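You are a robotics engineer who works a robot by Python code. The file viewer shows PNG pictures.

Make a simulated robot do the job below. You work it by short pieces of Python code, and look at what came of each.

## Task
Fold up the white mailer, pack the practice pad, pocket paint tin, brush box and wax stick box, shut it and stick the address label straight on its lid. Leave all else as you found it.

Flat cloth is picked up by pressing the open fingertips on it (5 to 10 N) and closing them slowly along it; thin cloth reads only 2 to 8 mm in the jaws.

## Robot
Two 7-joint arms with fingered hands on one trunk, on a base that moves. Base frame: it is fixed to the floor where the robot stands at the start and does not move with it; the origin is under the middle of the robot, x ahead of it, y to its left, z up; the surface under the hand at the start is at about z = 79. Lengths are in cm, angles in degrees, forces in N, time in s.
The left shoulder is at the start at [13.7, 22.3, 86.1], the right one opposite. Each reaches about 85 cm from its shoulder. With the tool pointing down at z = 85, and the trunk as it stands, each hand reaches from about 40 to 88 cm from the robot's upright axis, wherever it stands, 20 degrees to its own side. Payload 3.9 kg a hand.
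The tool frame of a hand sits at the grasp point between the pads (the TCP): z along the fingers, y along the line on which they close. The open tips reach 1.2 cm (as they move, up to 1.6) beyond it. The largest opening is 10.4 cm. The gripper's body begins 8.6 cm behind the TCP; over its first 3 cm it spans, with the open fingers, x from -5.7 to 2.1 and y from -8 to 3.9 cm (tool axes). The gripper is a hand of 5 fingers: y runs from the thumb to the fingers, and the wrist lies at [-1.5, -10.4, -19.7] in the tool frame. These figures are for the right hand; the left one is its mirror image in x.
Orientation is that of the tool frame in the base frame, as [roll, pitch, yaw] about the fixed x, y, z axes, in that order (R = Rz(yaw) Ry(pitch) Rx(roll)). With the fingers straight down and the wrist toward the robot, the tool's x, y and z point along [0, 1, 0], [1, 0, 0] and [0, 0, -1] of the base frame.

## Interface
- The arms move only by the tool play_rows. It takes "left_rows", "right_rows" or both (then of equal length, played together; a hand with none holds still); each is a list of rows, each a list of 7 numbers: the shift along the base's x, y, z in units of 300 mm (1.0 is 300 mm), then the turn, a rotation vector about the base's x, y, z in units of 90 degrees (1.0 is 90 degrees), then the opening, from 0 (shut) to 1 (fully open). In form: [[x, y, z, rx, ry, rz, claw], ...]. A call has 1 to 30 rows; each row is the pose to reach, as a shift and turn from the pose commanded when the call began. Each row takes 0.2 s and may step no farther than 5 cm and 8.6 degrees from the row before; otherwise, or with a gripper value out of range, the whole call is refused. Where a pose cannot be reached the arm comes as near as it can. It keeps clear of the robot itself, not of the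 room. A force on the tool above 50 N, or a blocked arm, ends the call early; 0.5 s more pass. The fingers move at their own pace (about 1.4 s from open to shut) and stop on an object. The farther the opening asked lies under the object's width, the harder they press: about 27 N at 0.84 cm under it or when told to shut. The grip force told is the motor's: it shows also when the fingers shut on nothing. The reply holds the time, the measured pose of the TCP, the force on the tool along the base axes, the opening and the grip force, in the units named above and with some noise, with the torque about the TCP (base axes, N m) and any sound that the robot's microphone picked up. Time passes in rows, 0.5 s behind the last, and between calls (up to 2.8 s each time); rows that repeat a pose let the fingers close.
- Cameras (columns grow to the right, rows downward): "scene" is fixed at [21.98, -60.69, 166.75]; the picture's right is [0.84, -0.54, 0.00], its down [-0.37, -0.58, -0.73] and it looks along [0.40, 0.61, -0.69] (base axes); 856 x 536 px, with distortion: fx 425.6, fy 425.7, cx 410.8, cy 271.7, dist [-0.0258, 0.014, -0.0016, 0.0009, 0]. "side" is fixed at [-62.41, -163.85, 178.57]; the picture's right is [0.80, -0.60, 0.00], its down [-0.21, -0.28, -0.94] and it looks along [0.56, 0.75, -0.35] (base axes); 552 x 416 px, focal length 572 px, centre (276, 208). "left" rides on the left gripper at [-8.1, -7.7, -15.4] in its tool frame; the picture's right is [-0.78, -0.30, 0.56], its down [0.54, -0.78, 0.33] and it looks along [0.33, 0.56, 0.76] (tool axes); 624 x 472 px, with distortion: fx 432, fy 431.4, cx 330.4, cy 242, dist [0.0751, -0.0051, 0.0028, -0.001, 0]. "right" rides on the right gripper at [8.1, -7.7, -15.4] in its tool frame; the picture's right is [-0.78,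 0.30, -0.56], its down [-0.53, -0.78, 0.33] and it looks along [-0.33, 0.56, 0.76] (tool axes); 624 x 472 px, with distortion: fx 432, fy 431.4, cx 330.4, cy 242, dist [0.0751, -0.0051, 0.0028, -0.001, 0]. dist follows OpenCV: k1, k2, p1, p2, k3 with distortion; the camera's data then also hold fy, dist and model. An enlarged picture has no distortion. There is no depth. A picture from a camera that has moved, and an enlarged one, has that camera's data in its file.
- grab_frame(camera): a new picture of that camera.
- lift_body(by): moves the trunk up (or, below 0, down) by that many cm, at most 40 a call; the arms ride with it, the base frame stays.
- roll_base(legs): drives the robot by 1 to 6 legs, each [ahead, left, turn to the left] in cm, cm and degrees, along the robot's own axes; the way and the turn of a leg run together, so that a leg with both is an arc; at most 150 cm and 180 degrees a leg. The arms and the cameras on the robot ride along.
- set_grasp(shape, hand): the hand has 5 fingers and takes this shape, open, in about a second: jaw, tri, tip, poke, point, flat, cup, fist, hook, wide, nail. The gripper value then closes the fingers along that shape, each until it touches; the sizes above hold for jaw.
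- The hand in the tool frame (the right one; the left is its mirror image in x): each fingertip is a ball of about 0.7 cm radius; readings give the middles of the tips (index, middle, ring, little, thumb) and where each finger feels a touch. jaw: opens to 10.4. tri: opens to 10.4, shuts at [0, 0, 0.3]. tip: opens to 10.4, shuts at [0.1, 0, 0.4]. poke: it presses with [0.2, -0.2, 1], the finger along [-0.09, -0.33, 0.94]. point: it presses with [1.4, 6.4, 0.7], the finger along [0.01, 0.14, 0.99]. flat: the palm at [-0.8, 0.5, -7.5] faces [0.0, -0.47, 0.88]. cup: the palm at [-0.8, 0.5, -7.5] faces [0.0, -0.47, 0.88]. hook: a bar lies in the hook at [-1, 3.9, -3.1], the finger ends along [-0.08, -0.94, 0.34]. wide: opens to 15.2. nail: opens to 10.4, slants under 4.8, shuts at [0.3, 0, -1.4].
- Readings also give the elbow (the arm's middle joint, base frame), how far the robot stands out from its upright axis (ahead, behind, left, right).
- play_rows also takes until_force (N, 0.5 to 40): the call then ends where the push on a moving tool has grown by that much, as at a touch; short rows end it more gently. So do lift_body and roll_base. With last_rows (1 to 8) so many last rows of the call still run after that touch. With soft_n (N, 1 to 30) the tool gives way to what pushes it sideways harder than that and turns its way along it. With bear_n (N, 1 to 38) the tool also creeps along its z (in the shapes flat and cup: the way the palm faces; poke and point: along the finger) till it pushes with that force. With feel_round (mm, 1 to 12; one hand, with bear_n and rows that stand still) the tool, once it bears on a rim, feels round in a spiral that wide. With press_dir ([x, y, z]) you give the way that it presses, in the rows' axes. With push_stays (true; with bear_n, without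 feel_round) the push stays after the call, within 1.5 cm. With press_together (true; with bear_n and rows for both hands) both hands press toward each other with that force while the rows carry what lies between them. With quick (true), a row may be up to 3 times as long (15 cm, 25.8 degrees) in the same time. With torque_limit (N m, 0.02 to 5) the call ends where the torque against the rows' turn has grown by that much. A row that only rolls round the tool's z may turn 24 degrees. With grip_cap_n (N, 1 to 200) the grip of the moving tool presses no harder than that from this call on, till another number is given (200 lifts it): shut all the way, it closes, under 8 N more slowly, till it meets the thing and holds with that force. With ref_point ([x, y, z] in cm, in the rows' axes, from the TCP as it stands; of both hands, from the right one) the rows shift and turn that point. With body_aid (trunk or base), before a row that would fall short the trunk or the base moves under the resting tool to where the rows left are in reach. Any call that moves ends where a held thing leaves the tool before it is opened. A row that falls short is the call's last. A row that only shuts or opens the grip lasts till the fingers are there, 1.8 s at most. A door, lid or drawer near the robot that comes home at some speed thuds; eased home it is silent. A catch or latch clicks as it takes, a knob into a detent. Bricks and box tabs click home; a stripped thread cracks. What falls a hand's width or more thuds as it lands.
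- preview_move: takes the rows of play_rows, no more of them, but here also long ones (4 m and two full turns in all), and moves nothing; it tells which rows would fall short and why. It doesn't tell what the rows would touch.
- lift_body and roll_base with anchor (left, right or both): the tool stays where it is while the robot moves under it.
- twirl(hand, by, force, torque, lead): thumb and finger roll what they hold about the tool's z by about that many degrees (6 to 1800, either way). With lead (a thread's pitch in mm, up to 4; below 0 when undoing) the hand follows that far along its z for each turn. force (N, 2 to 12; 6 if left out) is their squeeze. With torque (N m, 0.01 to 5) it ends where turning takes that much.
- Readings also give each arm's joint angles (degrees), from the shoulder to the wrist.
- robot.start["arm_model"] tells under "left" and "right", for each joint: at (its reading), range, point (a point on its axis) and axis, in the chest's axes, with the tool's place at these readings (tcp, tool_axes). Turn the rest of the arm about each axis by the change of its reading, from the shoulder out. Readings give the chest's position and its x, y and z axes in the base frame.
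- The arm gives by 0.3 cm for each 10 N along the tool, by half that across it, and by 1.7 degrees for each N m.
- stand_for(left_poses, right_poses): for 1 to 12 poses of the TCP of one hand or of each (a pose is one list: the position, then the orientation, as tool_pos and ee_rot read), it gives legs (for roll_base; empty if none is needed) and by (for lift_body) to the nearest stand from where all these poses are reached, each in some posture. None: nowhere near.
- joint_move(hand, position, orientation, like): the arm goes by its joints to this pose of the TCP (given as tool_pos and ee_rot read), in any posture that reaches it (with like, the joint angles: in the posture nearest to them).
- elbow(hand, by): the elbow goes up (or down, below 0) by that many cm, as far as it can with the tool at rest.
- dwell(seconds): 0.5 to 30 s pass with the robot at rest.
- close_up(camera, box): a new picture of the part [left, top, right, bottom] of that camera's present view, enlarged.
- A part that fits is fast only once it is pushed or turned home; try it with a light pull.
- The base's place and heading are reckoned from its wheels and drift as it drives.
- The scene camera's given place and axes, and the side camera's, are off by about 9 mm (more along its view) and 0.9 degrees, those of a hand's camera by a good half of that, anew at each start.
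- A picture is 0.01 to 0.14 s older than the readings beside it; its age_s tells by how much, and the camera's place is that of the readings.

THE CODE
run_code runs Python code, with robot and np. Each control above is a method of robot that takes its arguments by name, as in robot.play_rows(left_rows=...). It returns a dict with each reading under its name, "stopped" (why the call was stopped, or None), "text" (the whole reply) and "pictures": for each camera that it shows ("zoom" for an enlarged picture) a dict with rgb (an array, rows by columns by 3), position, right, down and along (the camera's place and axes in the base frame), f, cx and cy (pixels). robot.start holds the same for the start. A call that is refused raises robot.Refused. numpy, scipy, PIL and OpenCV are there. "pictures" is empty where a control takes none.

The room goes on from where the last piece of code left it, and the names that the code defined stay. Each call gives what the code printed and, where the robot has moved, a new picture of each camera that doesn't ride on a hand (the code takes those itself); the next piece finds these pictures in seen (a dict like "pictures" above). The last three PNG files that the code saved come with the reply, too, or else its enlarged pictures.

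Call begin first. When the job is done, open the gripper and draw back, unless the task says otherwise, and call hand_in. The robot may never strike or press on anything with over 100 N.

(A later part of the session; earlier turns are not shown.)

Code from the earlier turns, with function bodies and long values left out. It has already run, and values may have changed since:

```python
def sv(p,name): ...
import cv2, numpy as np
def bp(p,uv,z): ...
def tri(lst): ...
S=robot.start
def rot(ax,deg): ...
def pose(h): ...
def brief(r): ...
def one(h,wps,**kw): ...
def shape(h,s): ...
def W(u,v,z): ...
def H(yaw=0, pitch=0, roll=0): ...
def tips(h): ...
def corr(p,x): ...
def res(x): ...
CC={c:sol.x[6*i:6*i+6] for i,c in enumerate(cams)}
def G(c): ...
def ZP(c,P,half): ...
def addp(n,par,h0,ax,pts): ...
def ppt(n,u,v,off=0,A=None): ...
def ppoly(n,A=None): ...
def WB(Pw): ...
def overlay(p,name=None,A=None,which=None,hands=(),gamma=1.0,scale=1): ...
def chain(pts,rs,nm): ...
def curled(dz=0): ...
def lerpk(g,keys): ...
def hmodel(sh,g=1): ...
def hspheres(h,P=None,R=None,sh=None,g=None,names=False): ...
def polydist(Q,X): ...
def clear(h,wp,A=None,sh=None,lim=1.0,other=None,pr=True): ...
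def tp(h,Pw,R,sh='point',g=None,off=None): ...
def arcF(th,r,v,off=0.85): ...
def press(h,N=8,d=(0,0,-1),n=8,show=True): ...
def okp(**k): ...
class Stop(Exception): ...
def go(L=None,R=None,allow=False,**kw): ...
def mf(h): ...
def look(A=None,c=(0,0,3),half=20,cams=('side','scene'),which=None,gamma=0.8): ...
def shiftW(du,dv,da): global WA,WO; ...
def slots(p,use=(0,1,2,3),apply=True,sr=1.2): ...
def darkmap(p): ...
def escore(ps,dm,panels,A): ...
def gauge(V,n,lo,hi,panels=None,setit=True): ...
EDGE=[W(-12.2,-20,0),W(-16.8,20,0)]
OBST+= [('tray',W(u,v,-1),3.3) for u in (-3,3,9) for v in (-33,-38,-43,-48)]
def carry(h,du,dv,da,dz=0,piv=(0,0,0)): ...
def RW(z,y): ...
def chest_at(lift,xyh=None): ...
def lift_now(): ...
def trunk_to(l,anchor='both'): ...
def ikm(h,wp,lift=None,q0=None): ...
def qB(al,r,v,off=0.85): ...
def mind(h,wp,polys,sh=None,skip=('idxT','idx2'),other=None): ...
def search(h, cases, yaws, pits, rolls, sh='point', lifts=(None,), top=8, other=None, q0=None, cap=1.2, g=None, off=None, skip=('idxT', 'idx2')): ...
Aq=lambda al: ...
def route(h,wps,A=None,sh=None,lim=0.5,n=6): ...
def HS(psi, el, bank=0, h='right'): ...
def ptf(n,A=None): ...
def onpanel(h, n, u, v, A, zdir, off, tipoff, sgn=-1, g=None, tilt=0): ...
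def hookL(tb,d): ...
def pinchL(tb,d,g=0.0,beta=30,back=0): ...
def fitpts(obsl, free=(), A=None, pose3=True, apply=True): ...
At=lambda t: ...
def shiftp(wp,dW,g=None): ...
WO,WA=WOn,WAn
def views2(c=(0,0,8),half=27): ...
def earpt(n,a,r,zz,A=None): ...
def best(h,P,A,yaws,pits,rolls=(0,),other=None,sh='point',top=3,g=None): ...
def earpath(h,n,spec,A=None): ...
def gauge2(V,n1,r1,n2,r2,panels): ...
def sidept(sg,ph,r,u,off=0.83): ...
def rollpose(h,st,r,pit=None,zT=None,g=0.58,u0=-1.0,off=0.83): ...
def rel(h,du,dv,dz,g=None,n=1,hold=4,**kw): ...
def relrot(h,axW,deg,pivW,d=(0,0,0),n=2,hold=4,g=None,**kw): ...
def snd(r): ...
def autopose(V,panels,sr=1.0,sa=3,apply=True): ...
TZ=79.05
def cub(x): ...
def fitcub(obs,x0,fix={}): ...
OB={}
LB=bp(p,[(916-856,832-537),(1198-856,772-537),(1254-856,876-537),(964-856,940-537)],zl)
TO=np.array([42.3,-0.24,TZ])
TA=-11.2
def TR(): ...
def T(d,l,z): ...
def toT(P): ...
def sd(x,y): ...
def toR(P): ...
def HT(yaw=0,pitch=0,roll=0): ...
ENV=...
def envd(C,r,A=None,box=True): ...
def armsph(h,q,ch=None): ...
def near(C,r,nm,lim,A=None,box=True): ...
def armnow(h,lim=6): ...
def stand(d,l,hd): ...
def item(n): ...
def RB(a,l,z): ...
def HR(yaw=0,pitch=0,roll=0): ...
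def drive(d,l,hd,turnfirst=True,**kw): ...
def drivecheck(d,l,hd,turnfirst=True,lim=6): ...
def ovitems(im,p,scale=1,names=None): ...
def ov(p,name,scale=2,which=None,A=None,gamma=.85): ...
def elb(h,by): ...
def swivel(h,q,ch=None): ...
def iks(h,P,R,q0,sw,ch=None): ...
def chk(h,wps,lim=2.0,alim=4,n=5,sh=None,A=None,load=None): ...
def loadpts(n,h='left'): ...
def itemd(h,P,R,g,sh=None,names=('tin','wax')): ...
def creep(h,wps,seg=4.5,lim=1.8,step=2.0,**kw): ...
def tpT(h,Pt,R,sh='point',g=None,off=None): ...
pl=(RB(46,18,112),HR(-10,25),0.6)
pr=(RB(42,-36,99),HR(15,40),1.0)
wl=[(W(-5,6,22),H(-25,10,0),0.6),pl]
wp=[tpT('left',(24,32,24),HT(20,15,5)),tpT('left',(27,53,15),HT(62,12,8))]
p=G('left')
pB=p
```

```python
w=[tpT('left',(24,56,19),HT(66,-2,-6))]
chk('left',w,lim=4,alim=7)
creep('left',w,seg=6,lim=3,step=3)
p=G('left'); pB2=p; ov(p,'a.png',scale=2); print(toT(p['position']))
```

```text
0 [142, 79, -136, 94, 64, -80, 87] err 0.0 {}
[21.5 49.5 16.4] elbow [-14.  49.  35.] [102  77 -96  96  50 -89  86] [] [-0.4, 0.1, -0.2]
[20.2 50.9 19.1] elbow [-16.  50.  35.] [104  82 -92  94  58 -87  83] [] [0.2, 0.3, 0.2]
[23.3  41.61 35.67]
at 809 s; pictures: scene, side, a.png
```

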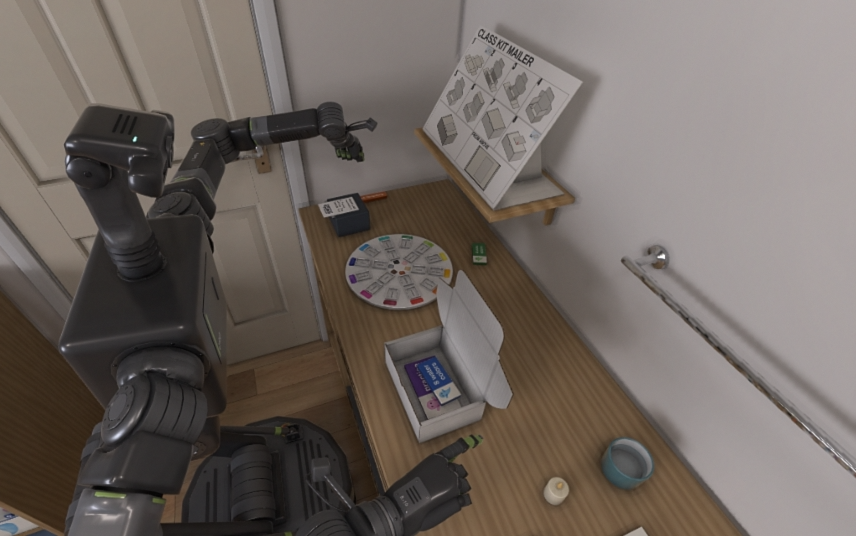

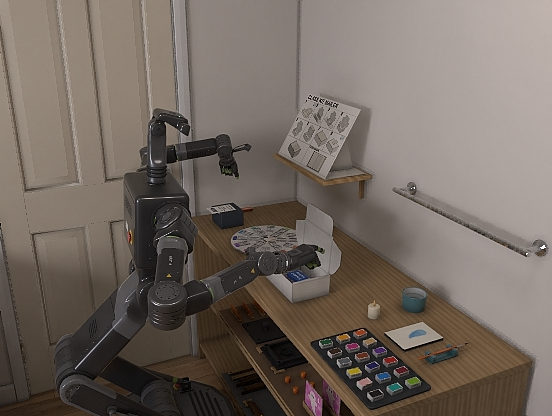

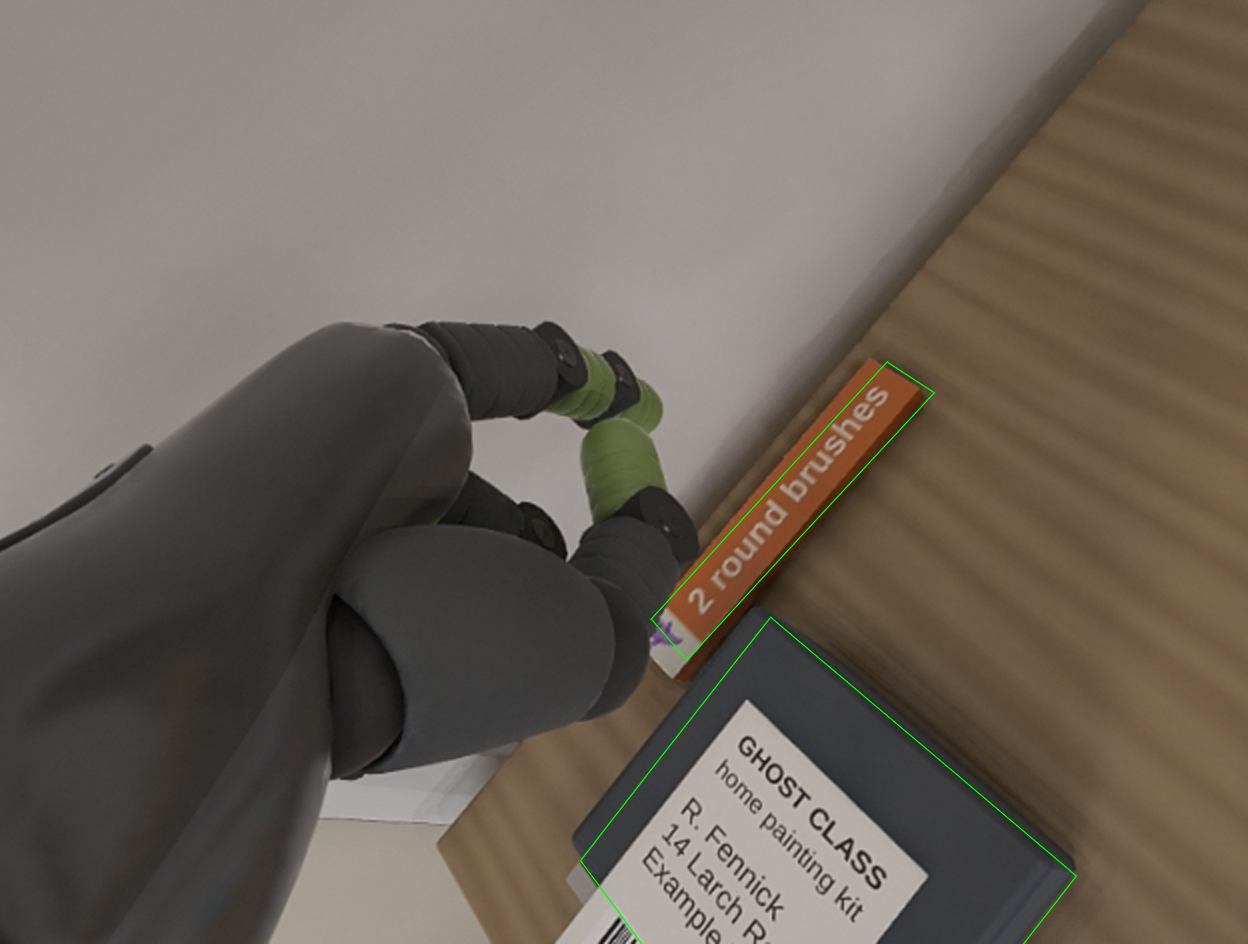

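```python
h2=lambda x,y:((x+.5)/2-.5,(y+.5)/2-.5)
old=OB['brush'].copy()
OB['brush']=fitcub([(pB2,(1,1,1),h2(870,358)),(pB2,(1,-1,1),h2(920,389)),(pB2,(-1,-1,1),h2(675,677)),(pB2,(-1,-1,0),h2(686,682)),(pB2,(1,-1,0),h2(926,397)),(pB,(1,1,1),h2(842,380)),(pB,(1,-1,1),h2(889,398)),(pB,(1,-1,0),h2(903,413))],OB['brush'])
print(item('brush'))
for k,px in[(1,(748,700)),(2,(928,874))]:
    print('label',toT(LB[k]),toT(bp(pB2,[h2(*px)],86.6)))
print(toT(tri([(pB2,h2(748,700)),(pB,h2(660,738))])[0]),toT(tri([(pB2,h2(928,874)),(pB,h2(811,919))])[0]))
print('table end',toT(bp(pB2,[h2(1148,0),h2(900,295),h2(705,522),h2(437,845)],TZ)))
pr_=G('right'); overlay(pr_,'a.png',scale=1.5)
```

```text
[ 78.36  54.75 -11.97  16.76   2.98   1.  ] res 0.17
(array([24.69, 60.94,  0.  ]), np.float64(-0.7716836274847481))
label [19.01 52.85  7.55] [18.89 53.5   7.55]
label [19.05 45.34  7.55] [19.05 46.03  7.55]
[18.81 53.62  7.23] [18.95 46.03  7.32]
table end [[54.04 63.92  0.  ]
 [36.76 63.94  0.  ]
 [22.39 64.21  0.  ]
 [ 2.11 64.3   0.  ]]
at 809 s; pictures: a.png
```

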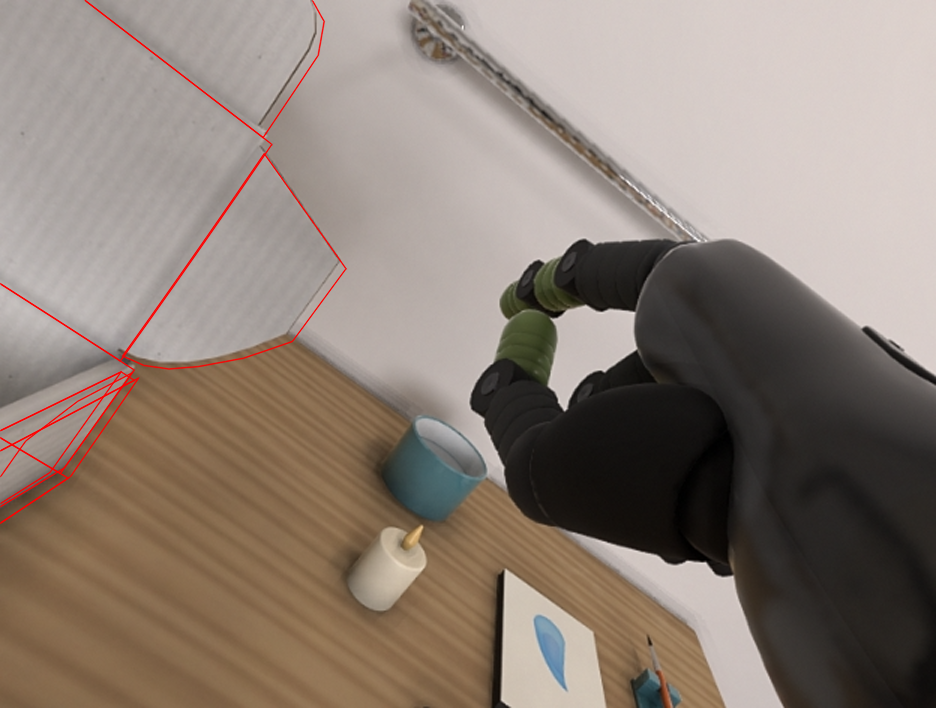

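```python
DR=[np.eye(3),np.zeros(3)]
def drc(p):
    if p['cam'] in('scene','side'):
        p['position']=DR[0]@p['position']+DR[1]
        for k in('right','down','along'): p[k]=DR[0]@p[k]
    return p
def G(c):
    p=corr(robot.grab_frame(camera=c)['pictures'][c],CC[c]); p['cam']=c; return drc(p)
def Z(c,box):
    p=corr(robot.close_up(camera=c,box=[int(b) for b in box])['pictures']['zoom'],CC[c]); p['cam']=c; return drc(p)
def relocate(dd,dl,da,piv=None,skip=()):
    global WO,WA,TO,TA,LB,EDGE,OBST
    c=WO.copy() if piv is None else np.array(piv,float); Rz=rot([0,0,1],da+1e-9); t=c-Rz@c+TR()@np.array([dd,dl,0.]); f=lambda P: np.array(P)@Rz.T+t
    WO=f(WO); WA+=da; TO=f(TO); TA+=da; LB=f(LB); EDGE=[f(e) for e in EDGE]; OBST=[(n,f(c_),r) for n,c_,r in OBST]
    for n,x in OB.items():
        if n not in skip: x[:2]=f([x[0],x[1],0])[:2]; x[2]+=da
    DR[0]=Rz@DR[0]; DR[1]=Rz@DR[1]+t
relocate(-0.1,0.6,0,skip=('brush',))
ENV['lwall'][2]=63.6; ENV['table'][3]=63.4
bc,ba=item('brush'); print(bc,ba)
R0=HT(72,15,14)
wp=[tpT('left',(31.3,bc[1]-0.4,9),R0),tpT('left',(31.3,bc[1]-0.2,2.6),R0),tpT('left',(31.3,bc[1]-0.2,1.8),R0),tpT('left',(35,56,1.8),HT(66,15,10)),tpT('left',(40.5,47.5,1.8),HT(56,15,6))]
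chk('left',wp,lim=3,alim=6); print(okp(L=wp))
```

```text
[24.79 60.34  0.  ] -0.7716836274847481
0 [74, 56, -74, 62, 27, -88, 78] err 0.0 {'lwall/idx': 3.0}
1 [66, 52, -71, 55, 24, -82, 82] err 0.0 {'lwall/idx': 2.8, 'disp/lit': 1.7, 'table/idx': 1.9}
2 [66, 51, -71, 54, 23, -81, 82] err 0.0 {'table/idx': 1.1, 'lwall/idx': 2.8, 'disp/lit': 1.7, 'disp/for': 5.7}
3 [67, 49, -72, 56, 23, -77, 84] err 0.0 {'table/idx': 1.1, 'disp/pal': 2.1, 'disp/for': 6.0}
4 [69, 44, -76, 58, 23, -73, 85] err 0.0 {'table/idx': 1.1}
True
at 809 s; pictures: scene, side
```

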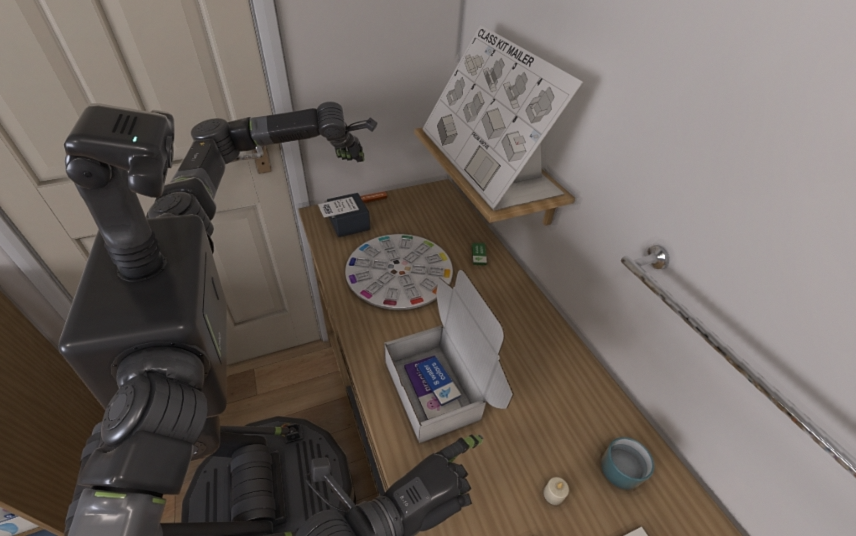

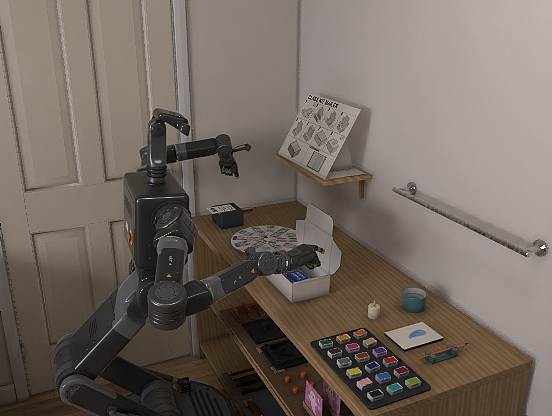

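```python
R0=HT(72,18,13)
wp=[tpT('left',(31.2,bc[1]-0.6,12),R0),tpT('left',(31.2,bc[1]+0.1,3.0),R0)]
creep('left',wp,seg=6,lim=3,step=2)
r=rel('left',0,0,-1.8,n=10,hold=0,until_force=2.5); brief(r); print(toT(tips('left')[0]))
p=G('left'); ov(p,'a.png',scale=1.5); sv(ZP('scene',T(28,57,4),16),'b.png')
```

```text
[22.7 51.7 16.1] elbow [-13.  48.  35.] [100  75 -95  88  50 -87  85] [] [0.0, 0.4, -0.4]
[25.1 53.3 13.5] elbow [-9. 46. 35.] [  98   68 -101   80   44  -86   87] [] [0.2, 0.3, -0.8]
[27.6 54.4 10.3] elbow [-5. 43. 33.] [  93   58 -104   68   39  -85   88] [] [0.3, 0.2, -0.3]
[27.7 55.2  5.8] elbow [-4. 43. 32.] [  89   57 -106   64   39  -80   92] [] [-0.9, 0.0, -0.1]
[27.8 55.3  1.5] elbow [-3. 42. 29.] [  83   54 -106   59   39  -76   95] [] [0.3, -0.2, 0.3]
t=817.3 stopped=stopped in row 10 (left hand): the force on the tool changed by as much as was asked; the commanded pose now lies on the row's line, as far along as the tool got
 L pos[80.17, 49.16, 79.06] rot[161.4, -12.9, 150.7] F[-0.2, -0.1, 1.5] w=0.0 gf=0.1 q[81, 53, -106, 57, 38, -75, 96]
 R pos[42.83, -44.13, 99.1] rot[140.1, -0.1, 89.6] F[-0.3, 0.5, 0.6] w=0.03 gf=0.1 q[-53, 66, 54, 133, 54, -19, 23]
 left_touch: [[-1.48, 6.18, 0.54], -, -, -, -] | left joints allow a turn about the tool's z of: [110.0, -30.0] | stopped in row 10 (left hand): the force on the tool changed by as much as was asked; the commanded pose now lies on the row's line, as far along as the tool got
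[31.13 60.4   1.66]
at 817 s; pictures: scene, side, a.png, b.png
```

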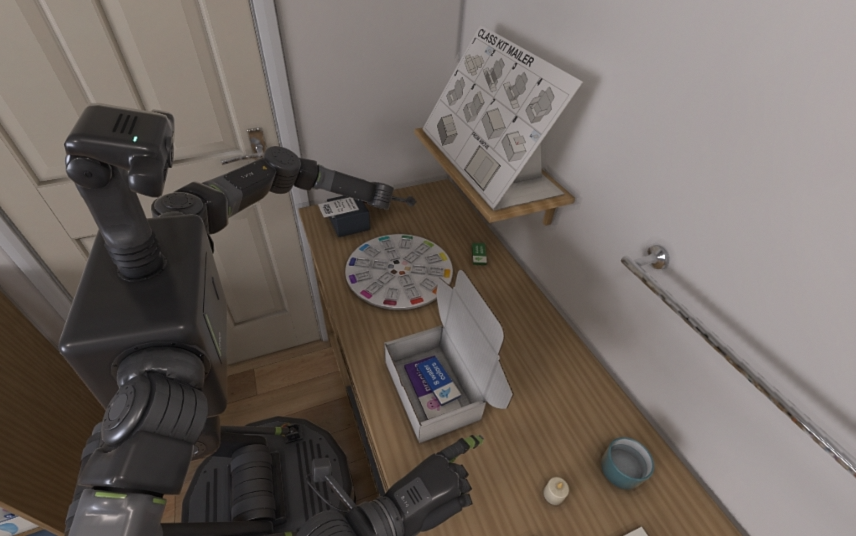

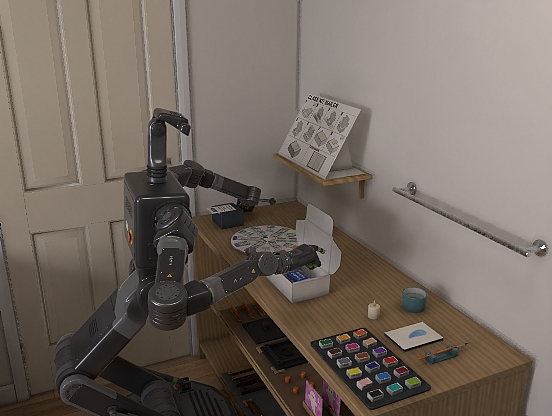

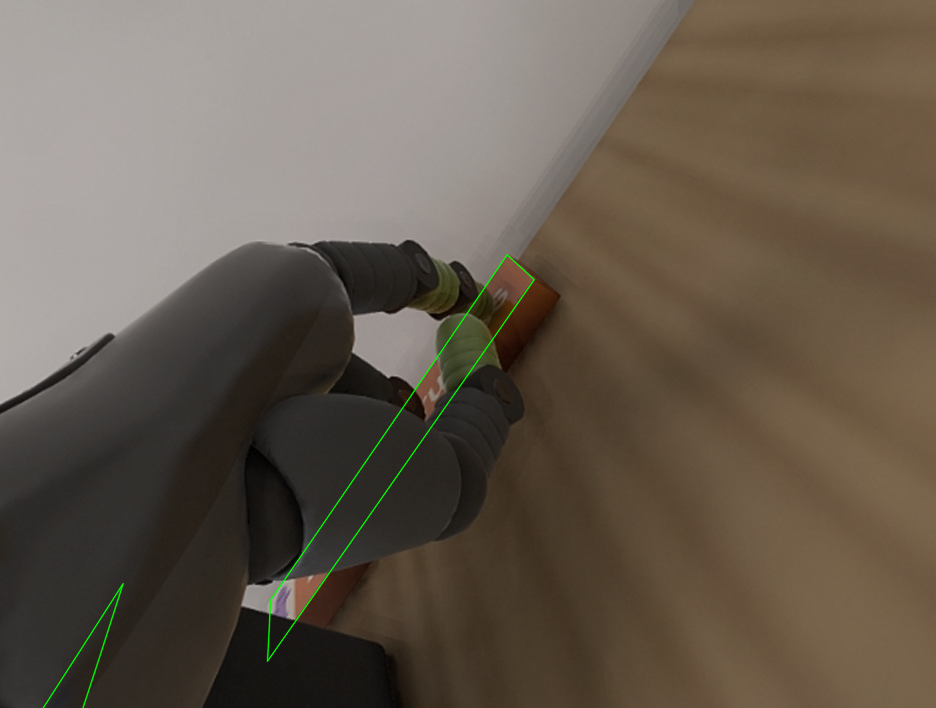

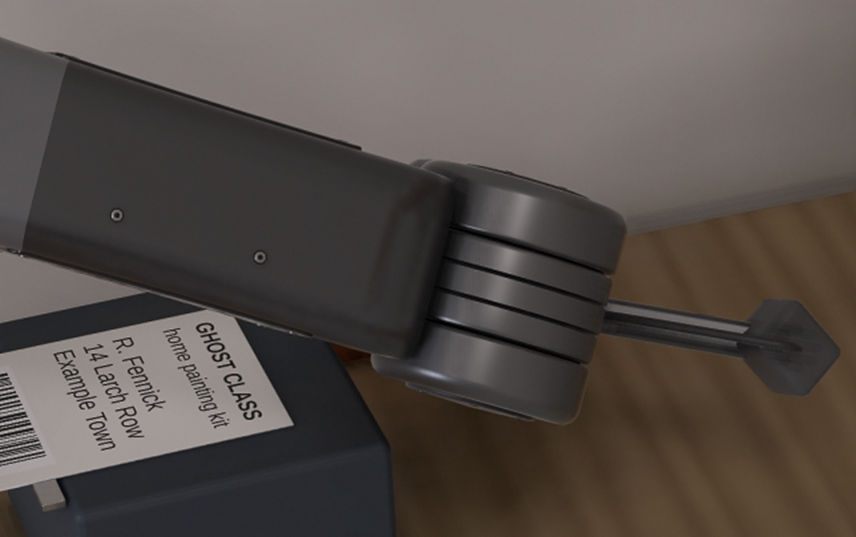

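```python
z0=toT(tips('left')[0])[2]
r=go(L=[tpT('left',(34.5,57,z0),HT(68,18,11))],step=0.7,hold=1,bear_n=3,press_dir=[0,0,-1]); print(toT(tips('left')[0]))
p=G('left'); ov(p,'a.png',scale=1.5)
```

```text
t=819.1 stopped=None
 L pos[82.56, 45.57, 79.01] rot[162.2, -10.8, 147.0] F[-1.7, 0.8, 3.7] w=0.0 gf=0.0 q[81, 49, -104, 55, 37, -73, 96]
 R pos[42.81, -44.14, 99.1] rot[140.1, -0.1, 89.6] F[0.5, -0.9, -0.2] w=0.03 gf=0.1 q[-53, 66, 54, 133, 54, -19, 23]
 left_touch: [[-1.47, 6.18, 0.53], -, -, -, -] | left joints allow a turn about the tool's z of: [70.0, -30.0]
[34.55 57.15  1.59]
at 819 s; pictures: scene, side, a.png
```

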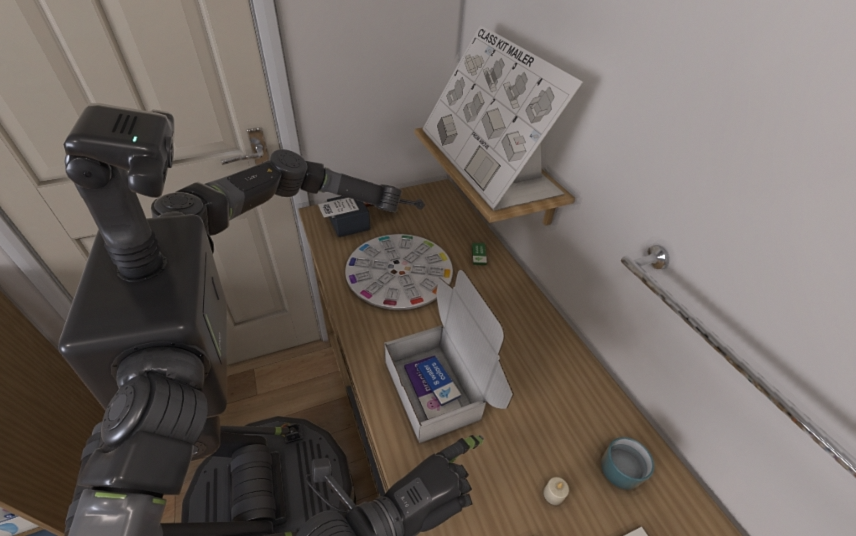

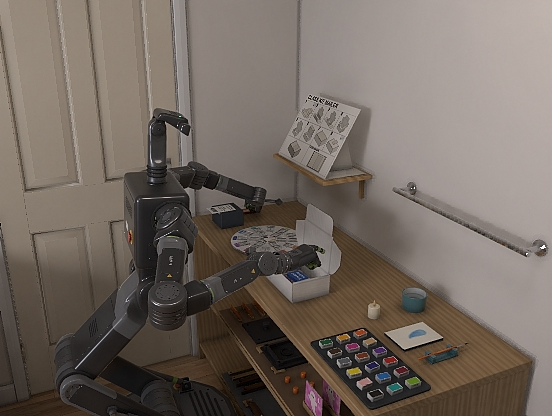

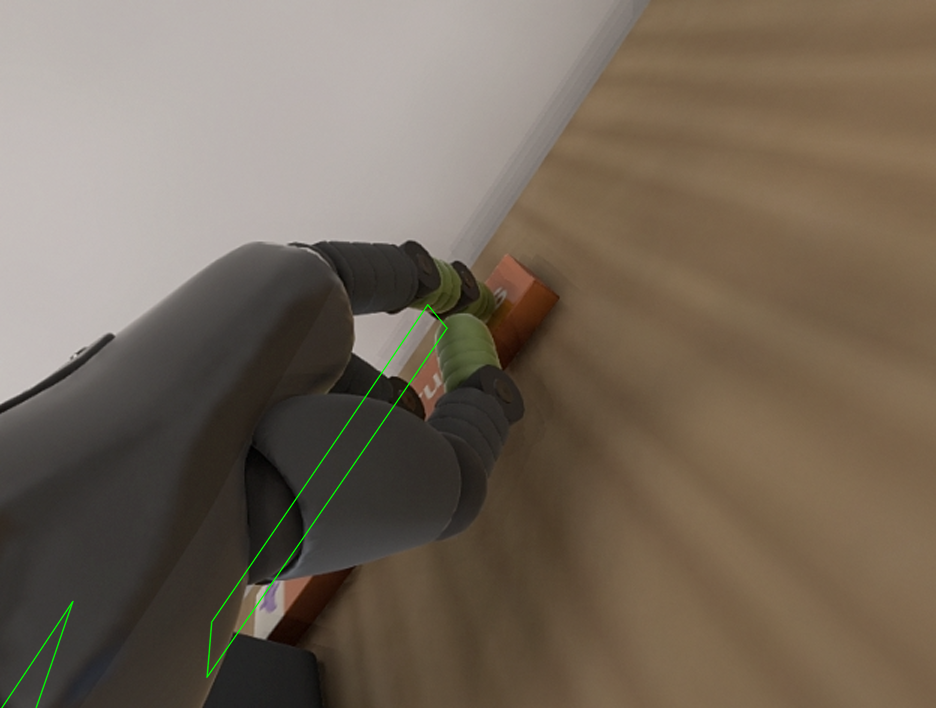

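```python
wp=[tpT('left',(38.5,55.3,z0),HT(58,18,9)),tpT('left',(41.5,48.5,z0),HT(33,18,6))]
chk('left',wp,lim=3,alim=5)
r=go(L=wp,step=0.8,astep=2.5,hold=1,bear_n=3,press_dir=[0,0,-1]); print(toT(tips('left')[0]))
go(L=[tpT('left',(41.4,48.5,5),HT(33,18,6)),tpT('left',(35,55,13),HT(50,5,0))],step=1.5,hold=2,show=False); print(armnow('left',8))
p=G('left'); pB3=p; ov(p,'a.png',scale=2); sB=ZP('scene',T(35,52,2),14); sv(sB,'b.png')
```

```text
0 [80, 49, -103, 54, 35, -63, 92] err 0.0 {'table/idx': 0.9, 'disp/pal': 2.7}
1 [80, 57, -104, 67, 27, -45, 87] err 0.0 {'table/idx': 1.0, 'disp/wri': 3.0, 'disp/for': 4.8}
t=822.8 stopped=None
 L pos[86.26, 39.16, 78.98] rot[162.3, -6.3, 111.7] F[0.1, 1.2, 2.7] w=0.0 gf=0.1 q[80, 57, -103, 67, 27, -45, 86]
 R pos[42.81, -44.11, 99.12] rot[140.1, -0.1, 89.6] F[0.1, 0.3, 0.4] w=0.03 gf=0.0 q[-53, 66, 54, 133, 54, -19, 23]
 left_touch: [[-1.43, 6.09, 0.48], -, -, -, -] | left joints allow a turn about the tool's z of: [30.0, -70.0]
[41.54 48.55  1.68]
[]
at 826 s; pictures: scene, side, a.png, b.png
```

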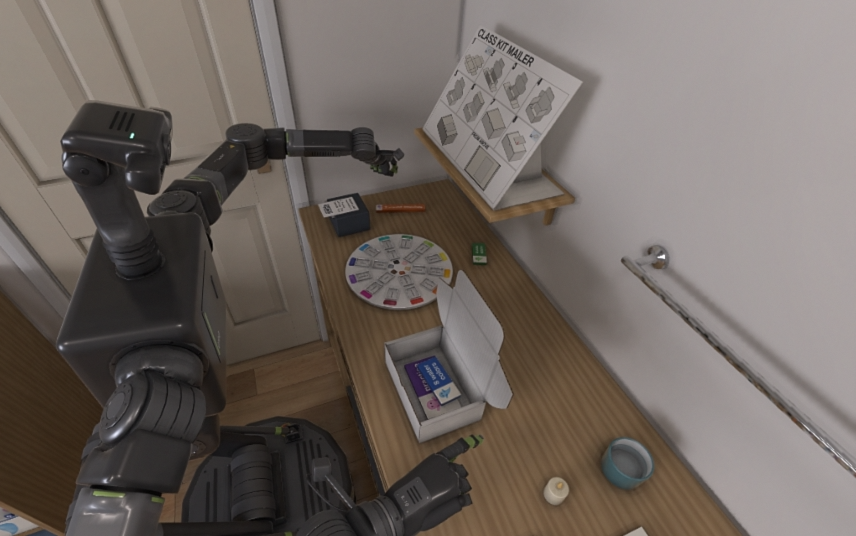

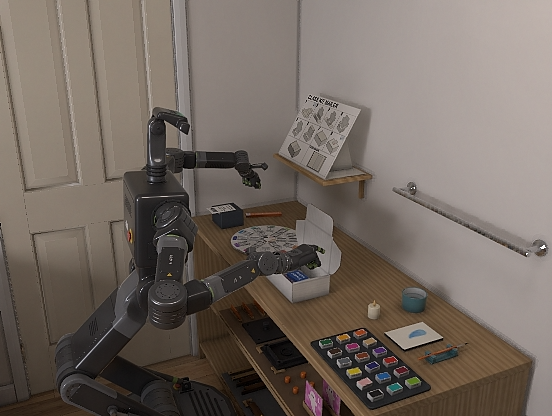

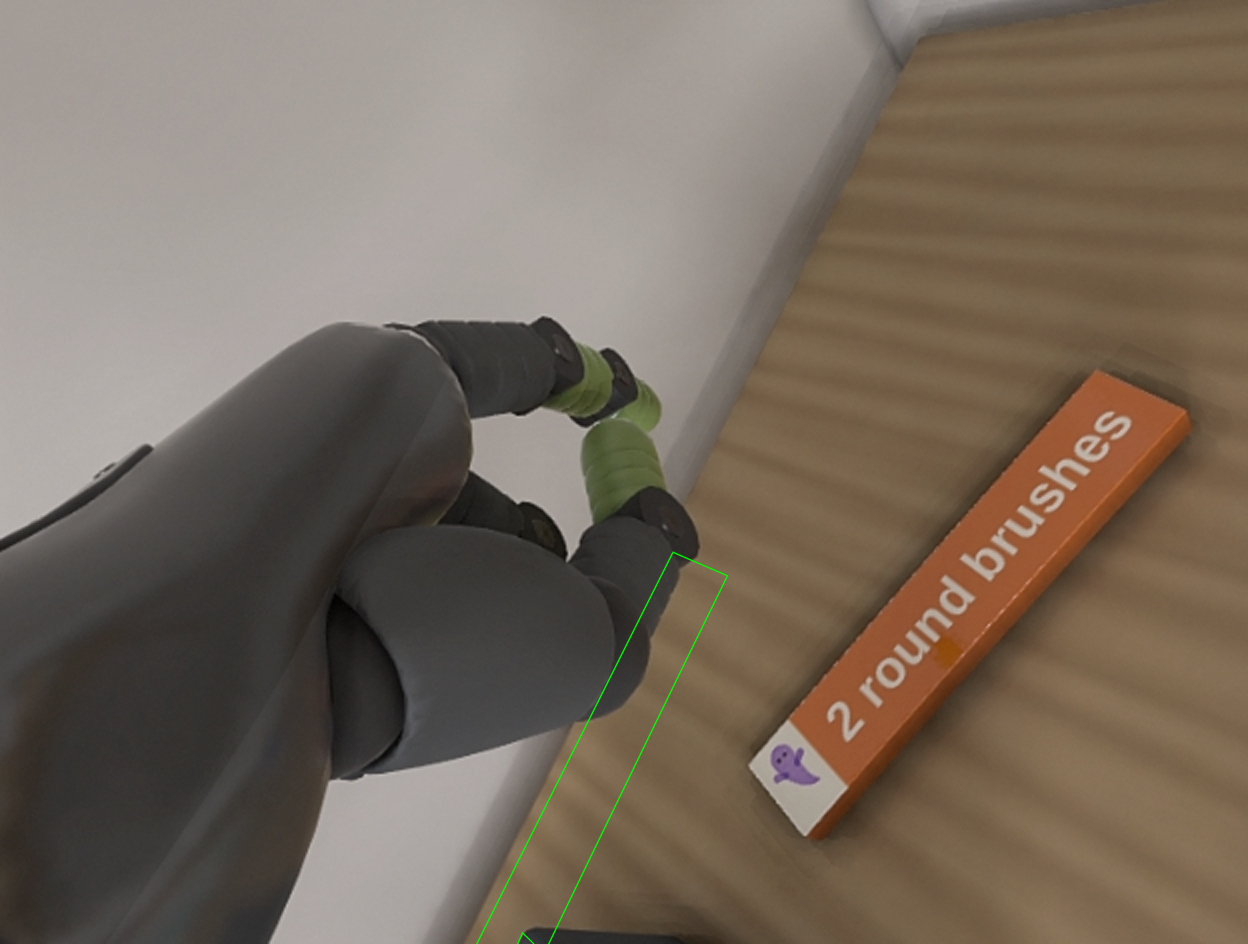

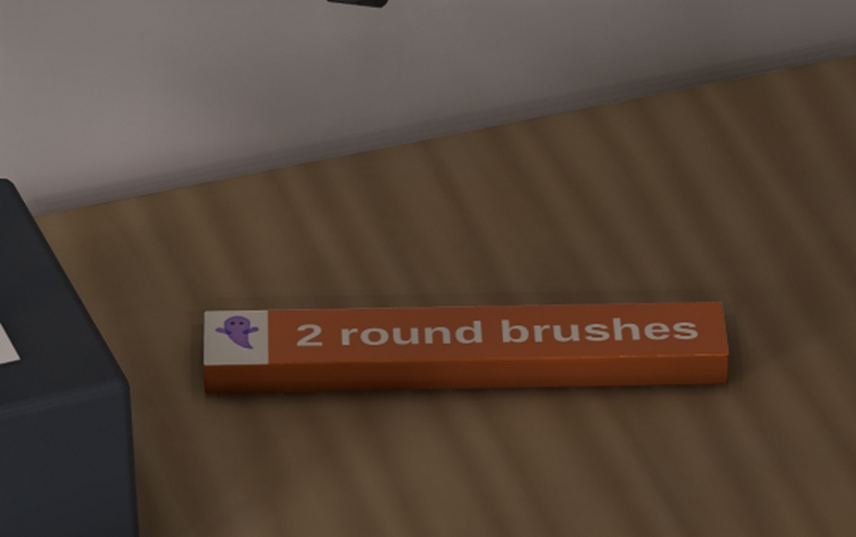

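```python
OB['brush']=fitcub([(pB3,(1,1,1),h2(1097,369)),(pB3,(1,-1,1),h2(1187,411)),(pB3,(-1,-1,1),h2(806,836)),(pB3,(-1,1,1),h2(749,766)),(pB3,(-1,-1,0),h2(818,840)),(pB3,(1,-1,0),h2(1190,428))],[88,43,-30,16.8,3,1.1])
x=fitcub([(sB,(1,1,1),(723,301)),(sB,(1,-1,1),(729,353)),(sB,(-1,-1,1),(204,365)),(sB,(-1,1,1),(204,311)),(sB,(-1,-1,0),(205,393)),(sB,(1,-1,0),(727,382))],OB['brush'])
bc,ba=item('brush'); print(bc,ba)
go(L=[(T(30,47,13),HT(58,3,2),None)],show=False); shape('left','jaw')
eb=np.array([np.cos(np.radians(ba)),np.sin(np.radians(ba))]); gb=bc[:2]+0.4*eb; yb=ba+90
wp=[(T(*gb,8),HT(yb,0.5,2),0.48),(T(*gb,1.7),HT(yb,0.5,2),0.48)]
chk('left',wp,lim=4,alim=6); print(okp(L=wp))
```

```text
[ 86.58  43.08 -29.69  16.87   2.91   0.98] res 0.06
[ 86.64  43.04 -29.65  16.93   2.93   1.13] res 0.04
[35.12 50.49  0.  ] -18.487313982990347
0 [87, 41, -90, 32, 54, -72, 74] err 0.0 {'shelf/cam': 0.6, 'sheet/cam': 2.1, 'shelf/for': 1.7, 'sheet/for': 3.3, 'shelf/wri': 1.7, 'sheet/wri': 3.3}
1 [80, 36, -87, 21, 53, -64, 73] err 0.0 {'shelf/wri': 2.2, 'sheet/wri': 3.9, 'shelf/for': 2.2, 'sheet/for': 3.9, 'table/idx': 0.7}
True
at 828 s; pictures: scene, side
```

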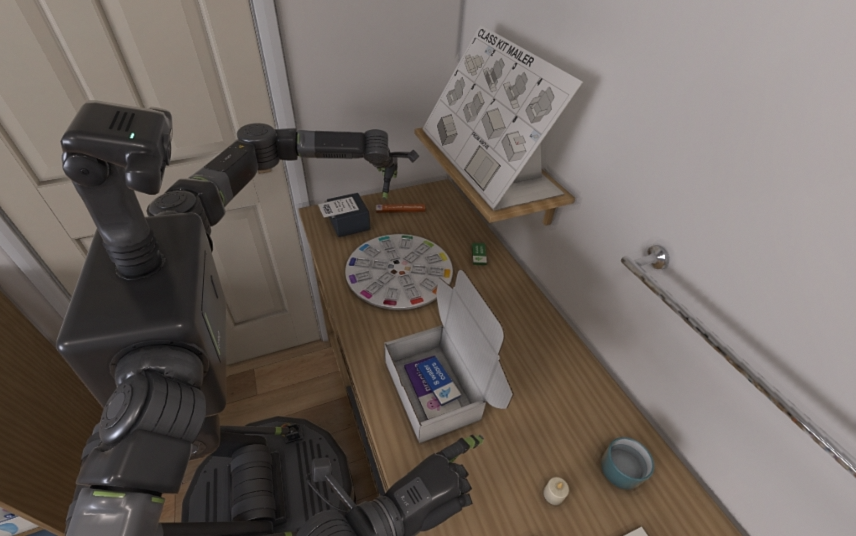

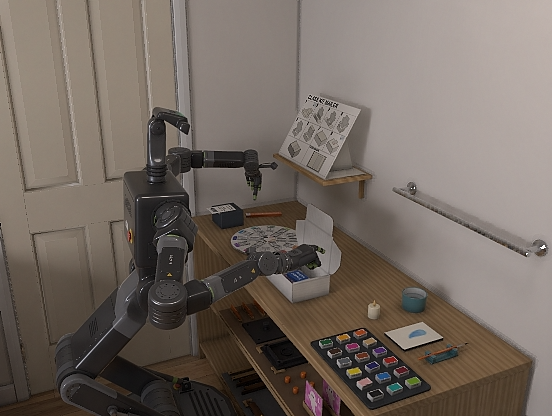

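```python
gb=bc[:2]+0.0*eb
wp=[(T(30.3,49,6),HT(62,3,0),0.5),(T(31.5,51,3.6),HT(68,1,0),0.48),(T(*gb,2.9),HT(yb,0.5,0),0.48),(T(*gb,1.7),HT(yb,0.5,0),0.48)]
chk('left',wp,lim=4,alim=6); print(okp(L=wp))
for w in wp: print(itemd('left',*w,names=('brush',)))
```

```text
0 [81, 60, -86, 68, 46, -72, 84] err 0.0 {'shelf/cam': 2.3, 'sheet/cam': 4.0}
1 [79, 54, -85, 54, 49, -70, 83] err 0.0 {'table/thb': 2.5}
2 [81, 42, -87, 33, 52, -67, 78] err 0.0 {'table/thb': 1.9, 'shelf/for': 5.5}
3 [79, 41, -86, 30, 52, -65, 78] err 0.0 {'table/thb': 0.7, 'shelf/for': 5.6}
True
{'brush': ('idxT', 4.1)}
{'brush': ('idxT', 1.8)}
{'brush': ('midT', 1.7)}
{'brush': ('midT', 1.1)}
at 828 s; pictures: scene, side
```

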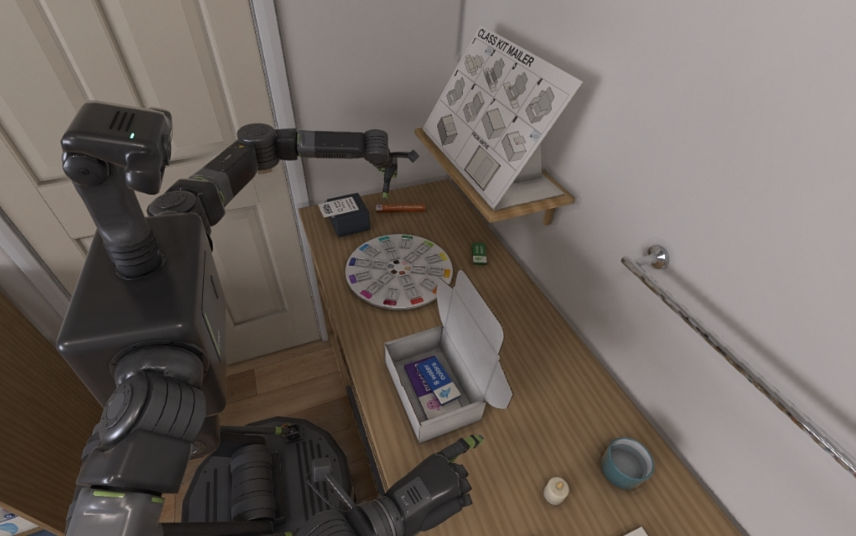

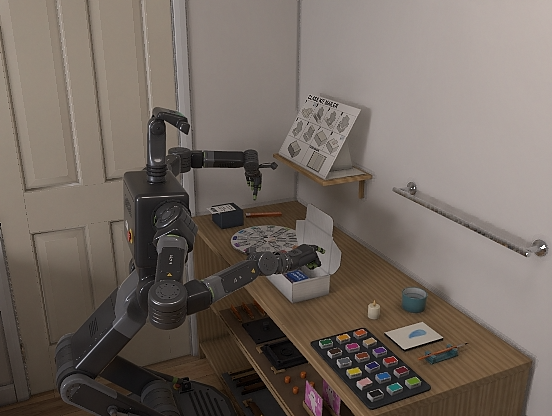

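```python
creep('left',wp,seg=5,lim=2,step=1.5)
r=rel('left',0,0,-0.8,n=6,hold=0,until_force=2.0); print(toT(tips('left')),toT(pose('left')[0]),r.get('left_touch'),r['left_force'])
r=rel('left',0,0,0.12,n=1,hold=2); print(toT(pose('left')[0]),r.get('left_touch'),r['left_force'])
r=one('left',(None,None,0.0),hold=8,grip_cap_n=10); print(toT(tips('left')),toT(pose('left')[0]))
p=G('left'); ov(p,'a.png',scale=1.5); sv(ZP('scene',T(35,50,3),13),'b.png')
```

```text
[30.2 48.1  9.6] elbow [-6. 44. 33.] [ 92  62 -97  73  51 -74  83] [] [0.2, 0.3, -0.3]
[30.2 49.   5.9] elbow [-6. 44. 32.] [ 88  61 -97  70  50 -70  87] [] [0.1, -0.1, -0.4]
[31.5 50.9  3.8] elbow [-3. 42. 31.] [ 85  56 -96  56  54 -68  86] [] [0.3, 0.2, -0.6]
[35.2 50.6  2.8] elbow [ 1. 37. 29.] [ 83  43 -93  35  57 -66  79] [] [-0.4, -0.3, 0.2]
[35.1 50.3  1.7] elbow [ 1. 37. 29.] [ 82  43 -93  35  57 -65  80] [] [-0.8, 0.6, -0.1]
[[36.77 53.32  0.77]
 [35.16 53.83  0.79]
 [33.66 54.35  1.17]
 [32.16 55.12  2.4 ]
 [34.07 47.21  0.91]] [35.15 50.38  1.19] None [0.8, 0.0, -0.7]
[35.11 50.35  1.35] None [-0.2, 0.4, -1.1]
t=838.4 stopped=None
 L pos[86.57, 42.98, 80.38] rot[179.7, 0.0, 150.2] F[-0.5, -0.5, 1.1] w=2.18 gf=10.0 q[82, 42, -93, 33, 56, -64, 80]
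 R pos[42.81, -44.15, 99.08] rot[140.1, -0.1, 89.6] F[0.1, 0.6, 0.1] w=0.03 gf=0.1 q[-53, 66, 54, 133, 54, -19, 23]
 left_mean force: [0.06, 0.25, 0.82] | left_touch: [[-0.62, 1.19, 0.36], [1.02, 1.22, 0.44], [2.69, 1.14, 0.04], -, [-0.12, -1.74, 0.27]] | right_mean force: [0.04, 0.01, -0.16] | left joints allow a turn about the tool's z of: [70.0, -10.0]
[[36.18 51.85  1.01]
 [34.57 52.3   0.93]
 [33.02 52.78  1.2 ]
 [31.6  53.    2.56]
 [34.56 48.17  1.05]] [35.13 50.4   1.33]
at 838 s; pictures: scene, side, a.png, b.png
```

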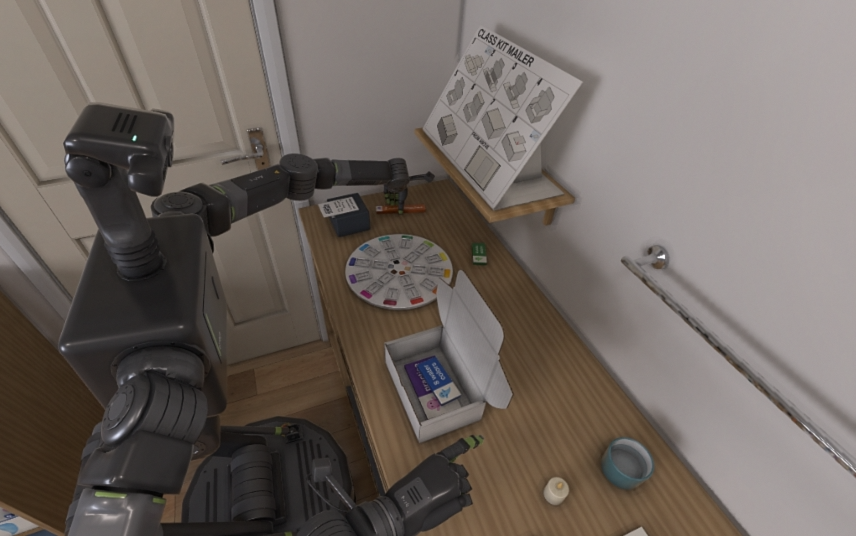

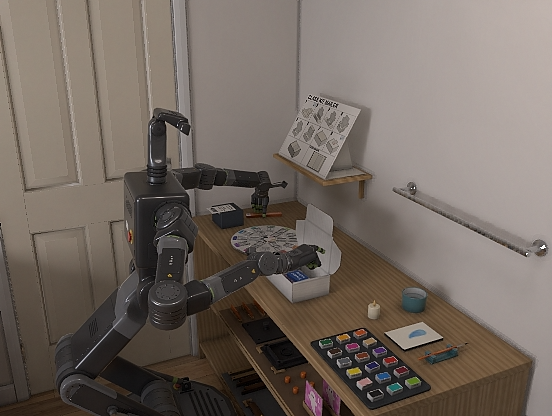

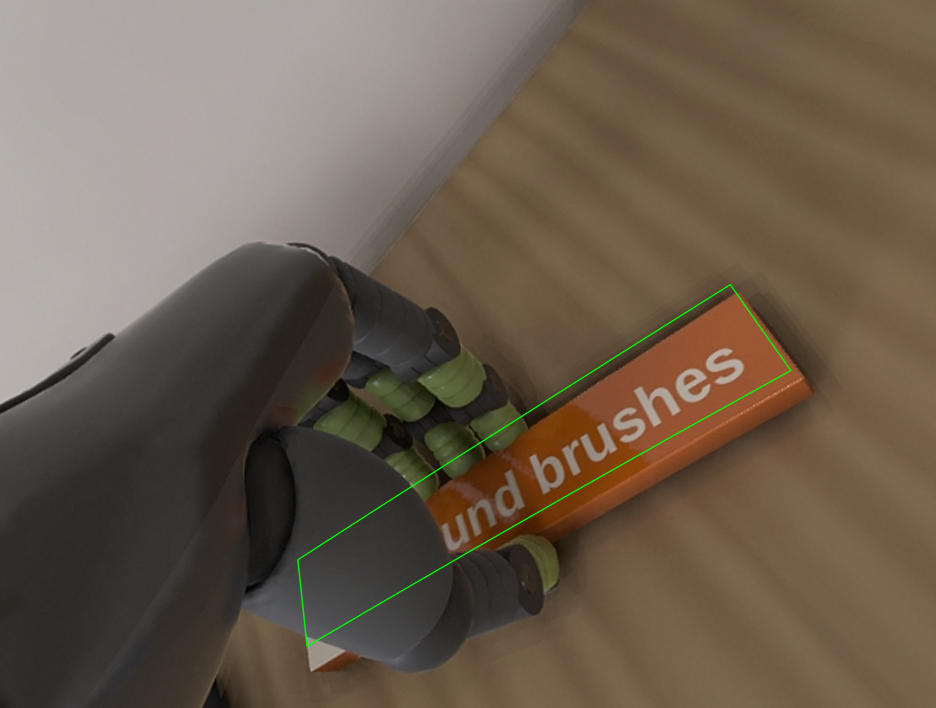

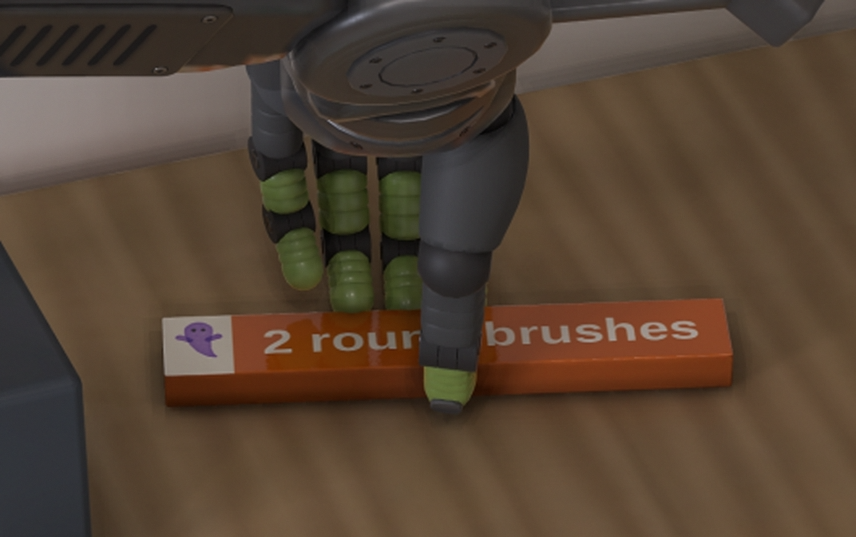

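```python
one('left',(None,None,0.38),hold=4,show=False)
go(L=[(T(gb[0],gb[1]-0.15,1.13),HT(yb,0.5,0),0.38)],hold=2,show=False); print(toT(tips('left'))[:,2],S.get('left_touch'))
r=one('left',(None,None,0.0),hold=7,grip_cap_n=10); print(toT(tips('left')),toT(pose('left')[0]))
LD=loadpts('brush'); print(LD.min(0),LD.max(0))
if S['left_gripper_force']>7:
    r=rel('left',0,0,2.2,n=5,hold=3); brief(r)
    wp=[(T(33.5,47,4.5),HT(62,3,0),0.0),(T(31,40,8),HT(45,3,0),0.0),(T(26,30,11),HT(25,3,0),0.0),(T(16,8,14),HT(8,0,0),0.0),(W(-2,2,13),H(0,0,0),0.0)]
    chk('left',wp,lim=4,alim=5,load=LD); print(okp(L=wp))
sv(G('left'),'a.png')
```

```text
[0.74 0.78 1.22 2.47 0.85] None
t=843.5 stopped=None
 L pos[86.68, 42.95, 80.2] rot[179.2, -0.1, 150.7] F[-0.1, -0.4, -0.6] w=2.29 gf=10.0 q[81, 42, -93, 33, 56, -64, 80]
 R pos[42.83, -44.15, 99.08] rot[140.1, -0.1, 89.6] F[0.1, 0.2, 0.2] w=0.03 gf=0.0 q[-53, 66, 54, 133, 54, -19, 23]
 left_mean force: [-0.02, -0.07, 0.23] | left_touch: [[-0.63, 1.28, 0.32], [1.05, 1.21, 0.3], [2.76, 1.12, 0.16], -, [-0.03, -1.75, 0.23]] | right_mean force: [0.06, -0.02, 0.02] | left joints allow a turn about the tool's z of: [70.0, -10.0]
[[36.36 51.94  0.75]
 [34.79 52.47  0.98]
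 [33.12 52.9   1.05]
 [31.59 52.93  2.37]
 [34.63 48.27  0.86]] [35.25 50.39  1.15]
[-8.3  -1.47  0.14] [8.59 1.57 1.19]
t=845.2 stopped=None
 L pos[86.66, 43.03, 82.39] rot[179.3, -0.1, 150.6] F[1.0, -0.6, 0.0] w=2.2 gf=10.3 q[84, 44, -93, 36, 55, -67, 80]
 R pos[42.83, -44.15, 99.08] rot[140.1, -0.1, 89.6] F[0.2, 0.6, 0.8] w=0.03 gf=0.0 q[-53, 66, 54, 133, 54, -19, 23]
 left_mean force: [-0.32, -0.03, -0.31] | left_touch: [[-0.58, 1.3, 0.39], [1.12, 1.24, 0.42], [2.67, 1.26, 0.1], -, [-0.07, -1.66, 0.33]] | right_mean force: [-0.31, 0.14, 0.32] | left joints allow a turn about the tool's z of: [80.0, -10.0]
0 [84, 53, -94, 60, 50, -69, 85] err 0.0 {'table/idx': 2.5, 'table/loa': 2.4, 'table/mid': 3.0, 'disp/loa': 3.4}
1 [91, 61, -98, 83, 49, -70, 82] err 0.0 {'table/loa': 4.0, 'disp/loa': 2.1}
2 [99, 66, -104, 106, 50, -69, 79] err 0.0 {'disp/loa': 1.3}
3 [103, 45, -100, 126, 55, -86, 96] err 0.0 {}
4 [98, 4, -96, 101, 57, -90, 102] err 0.0 {}
True
at 845 s; pictures: scene, side, a.png
```

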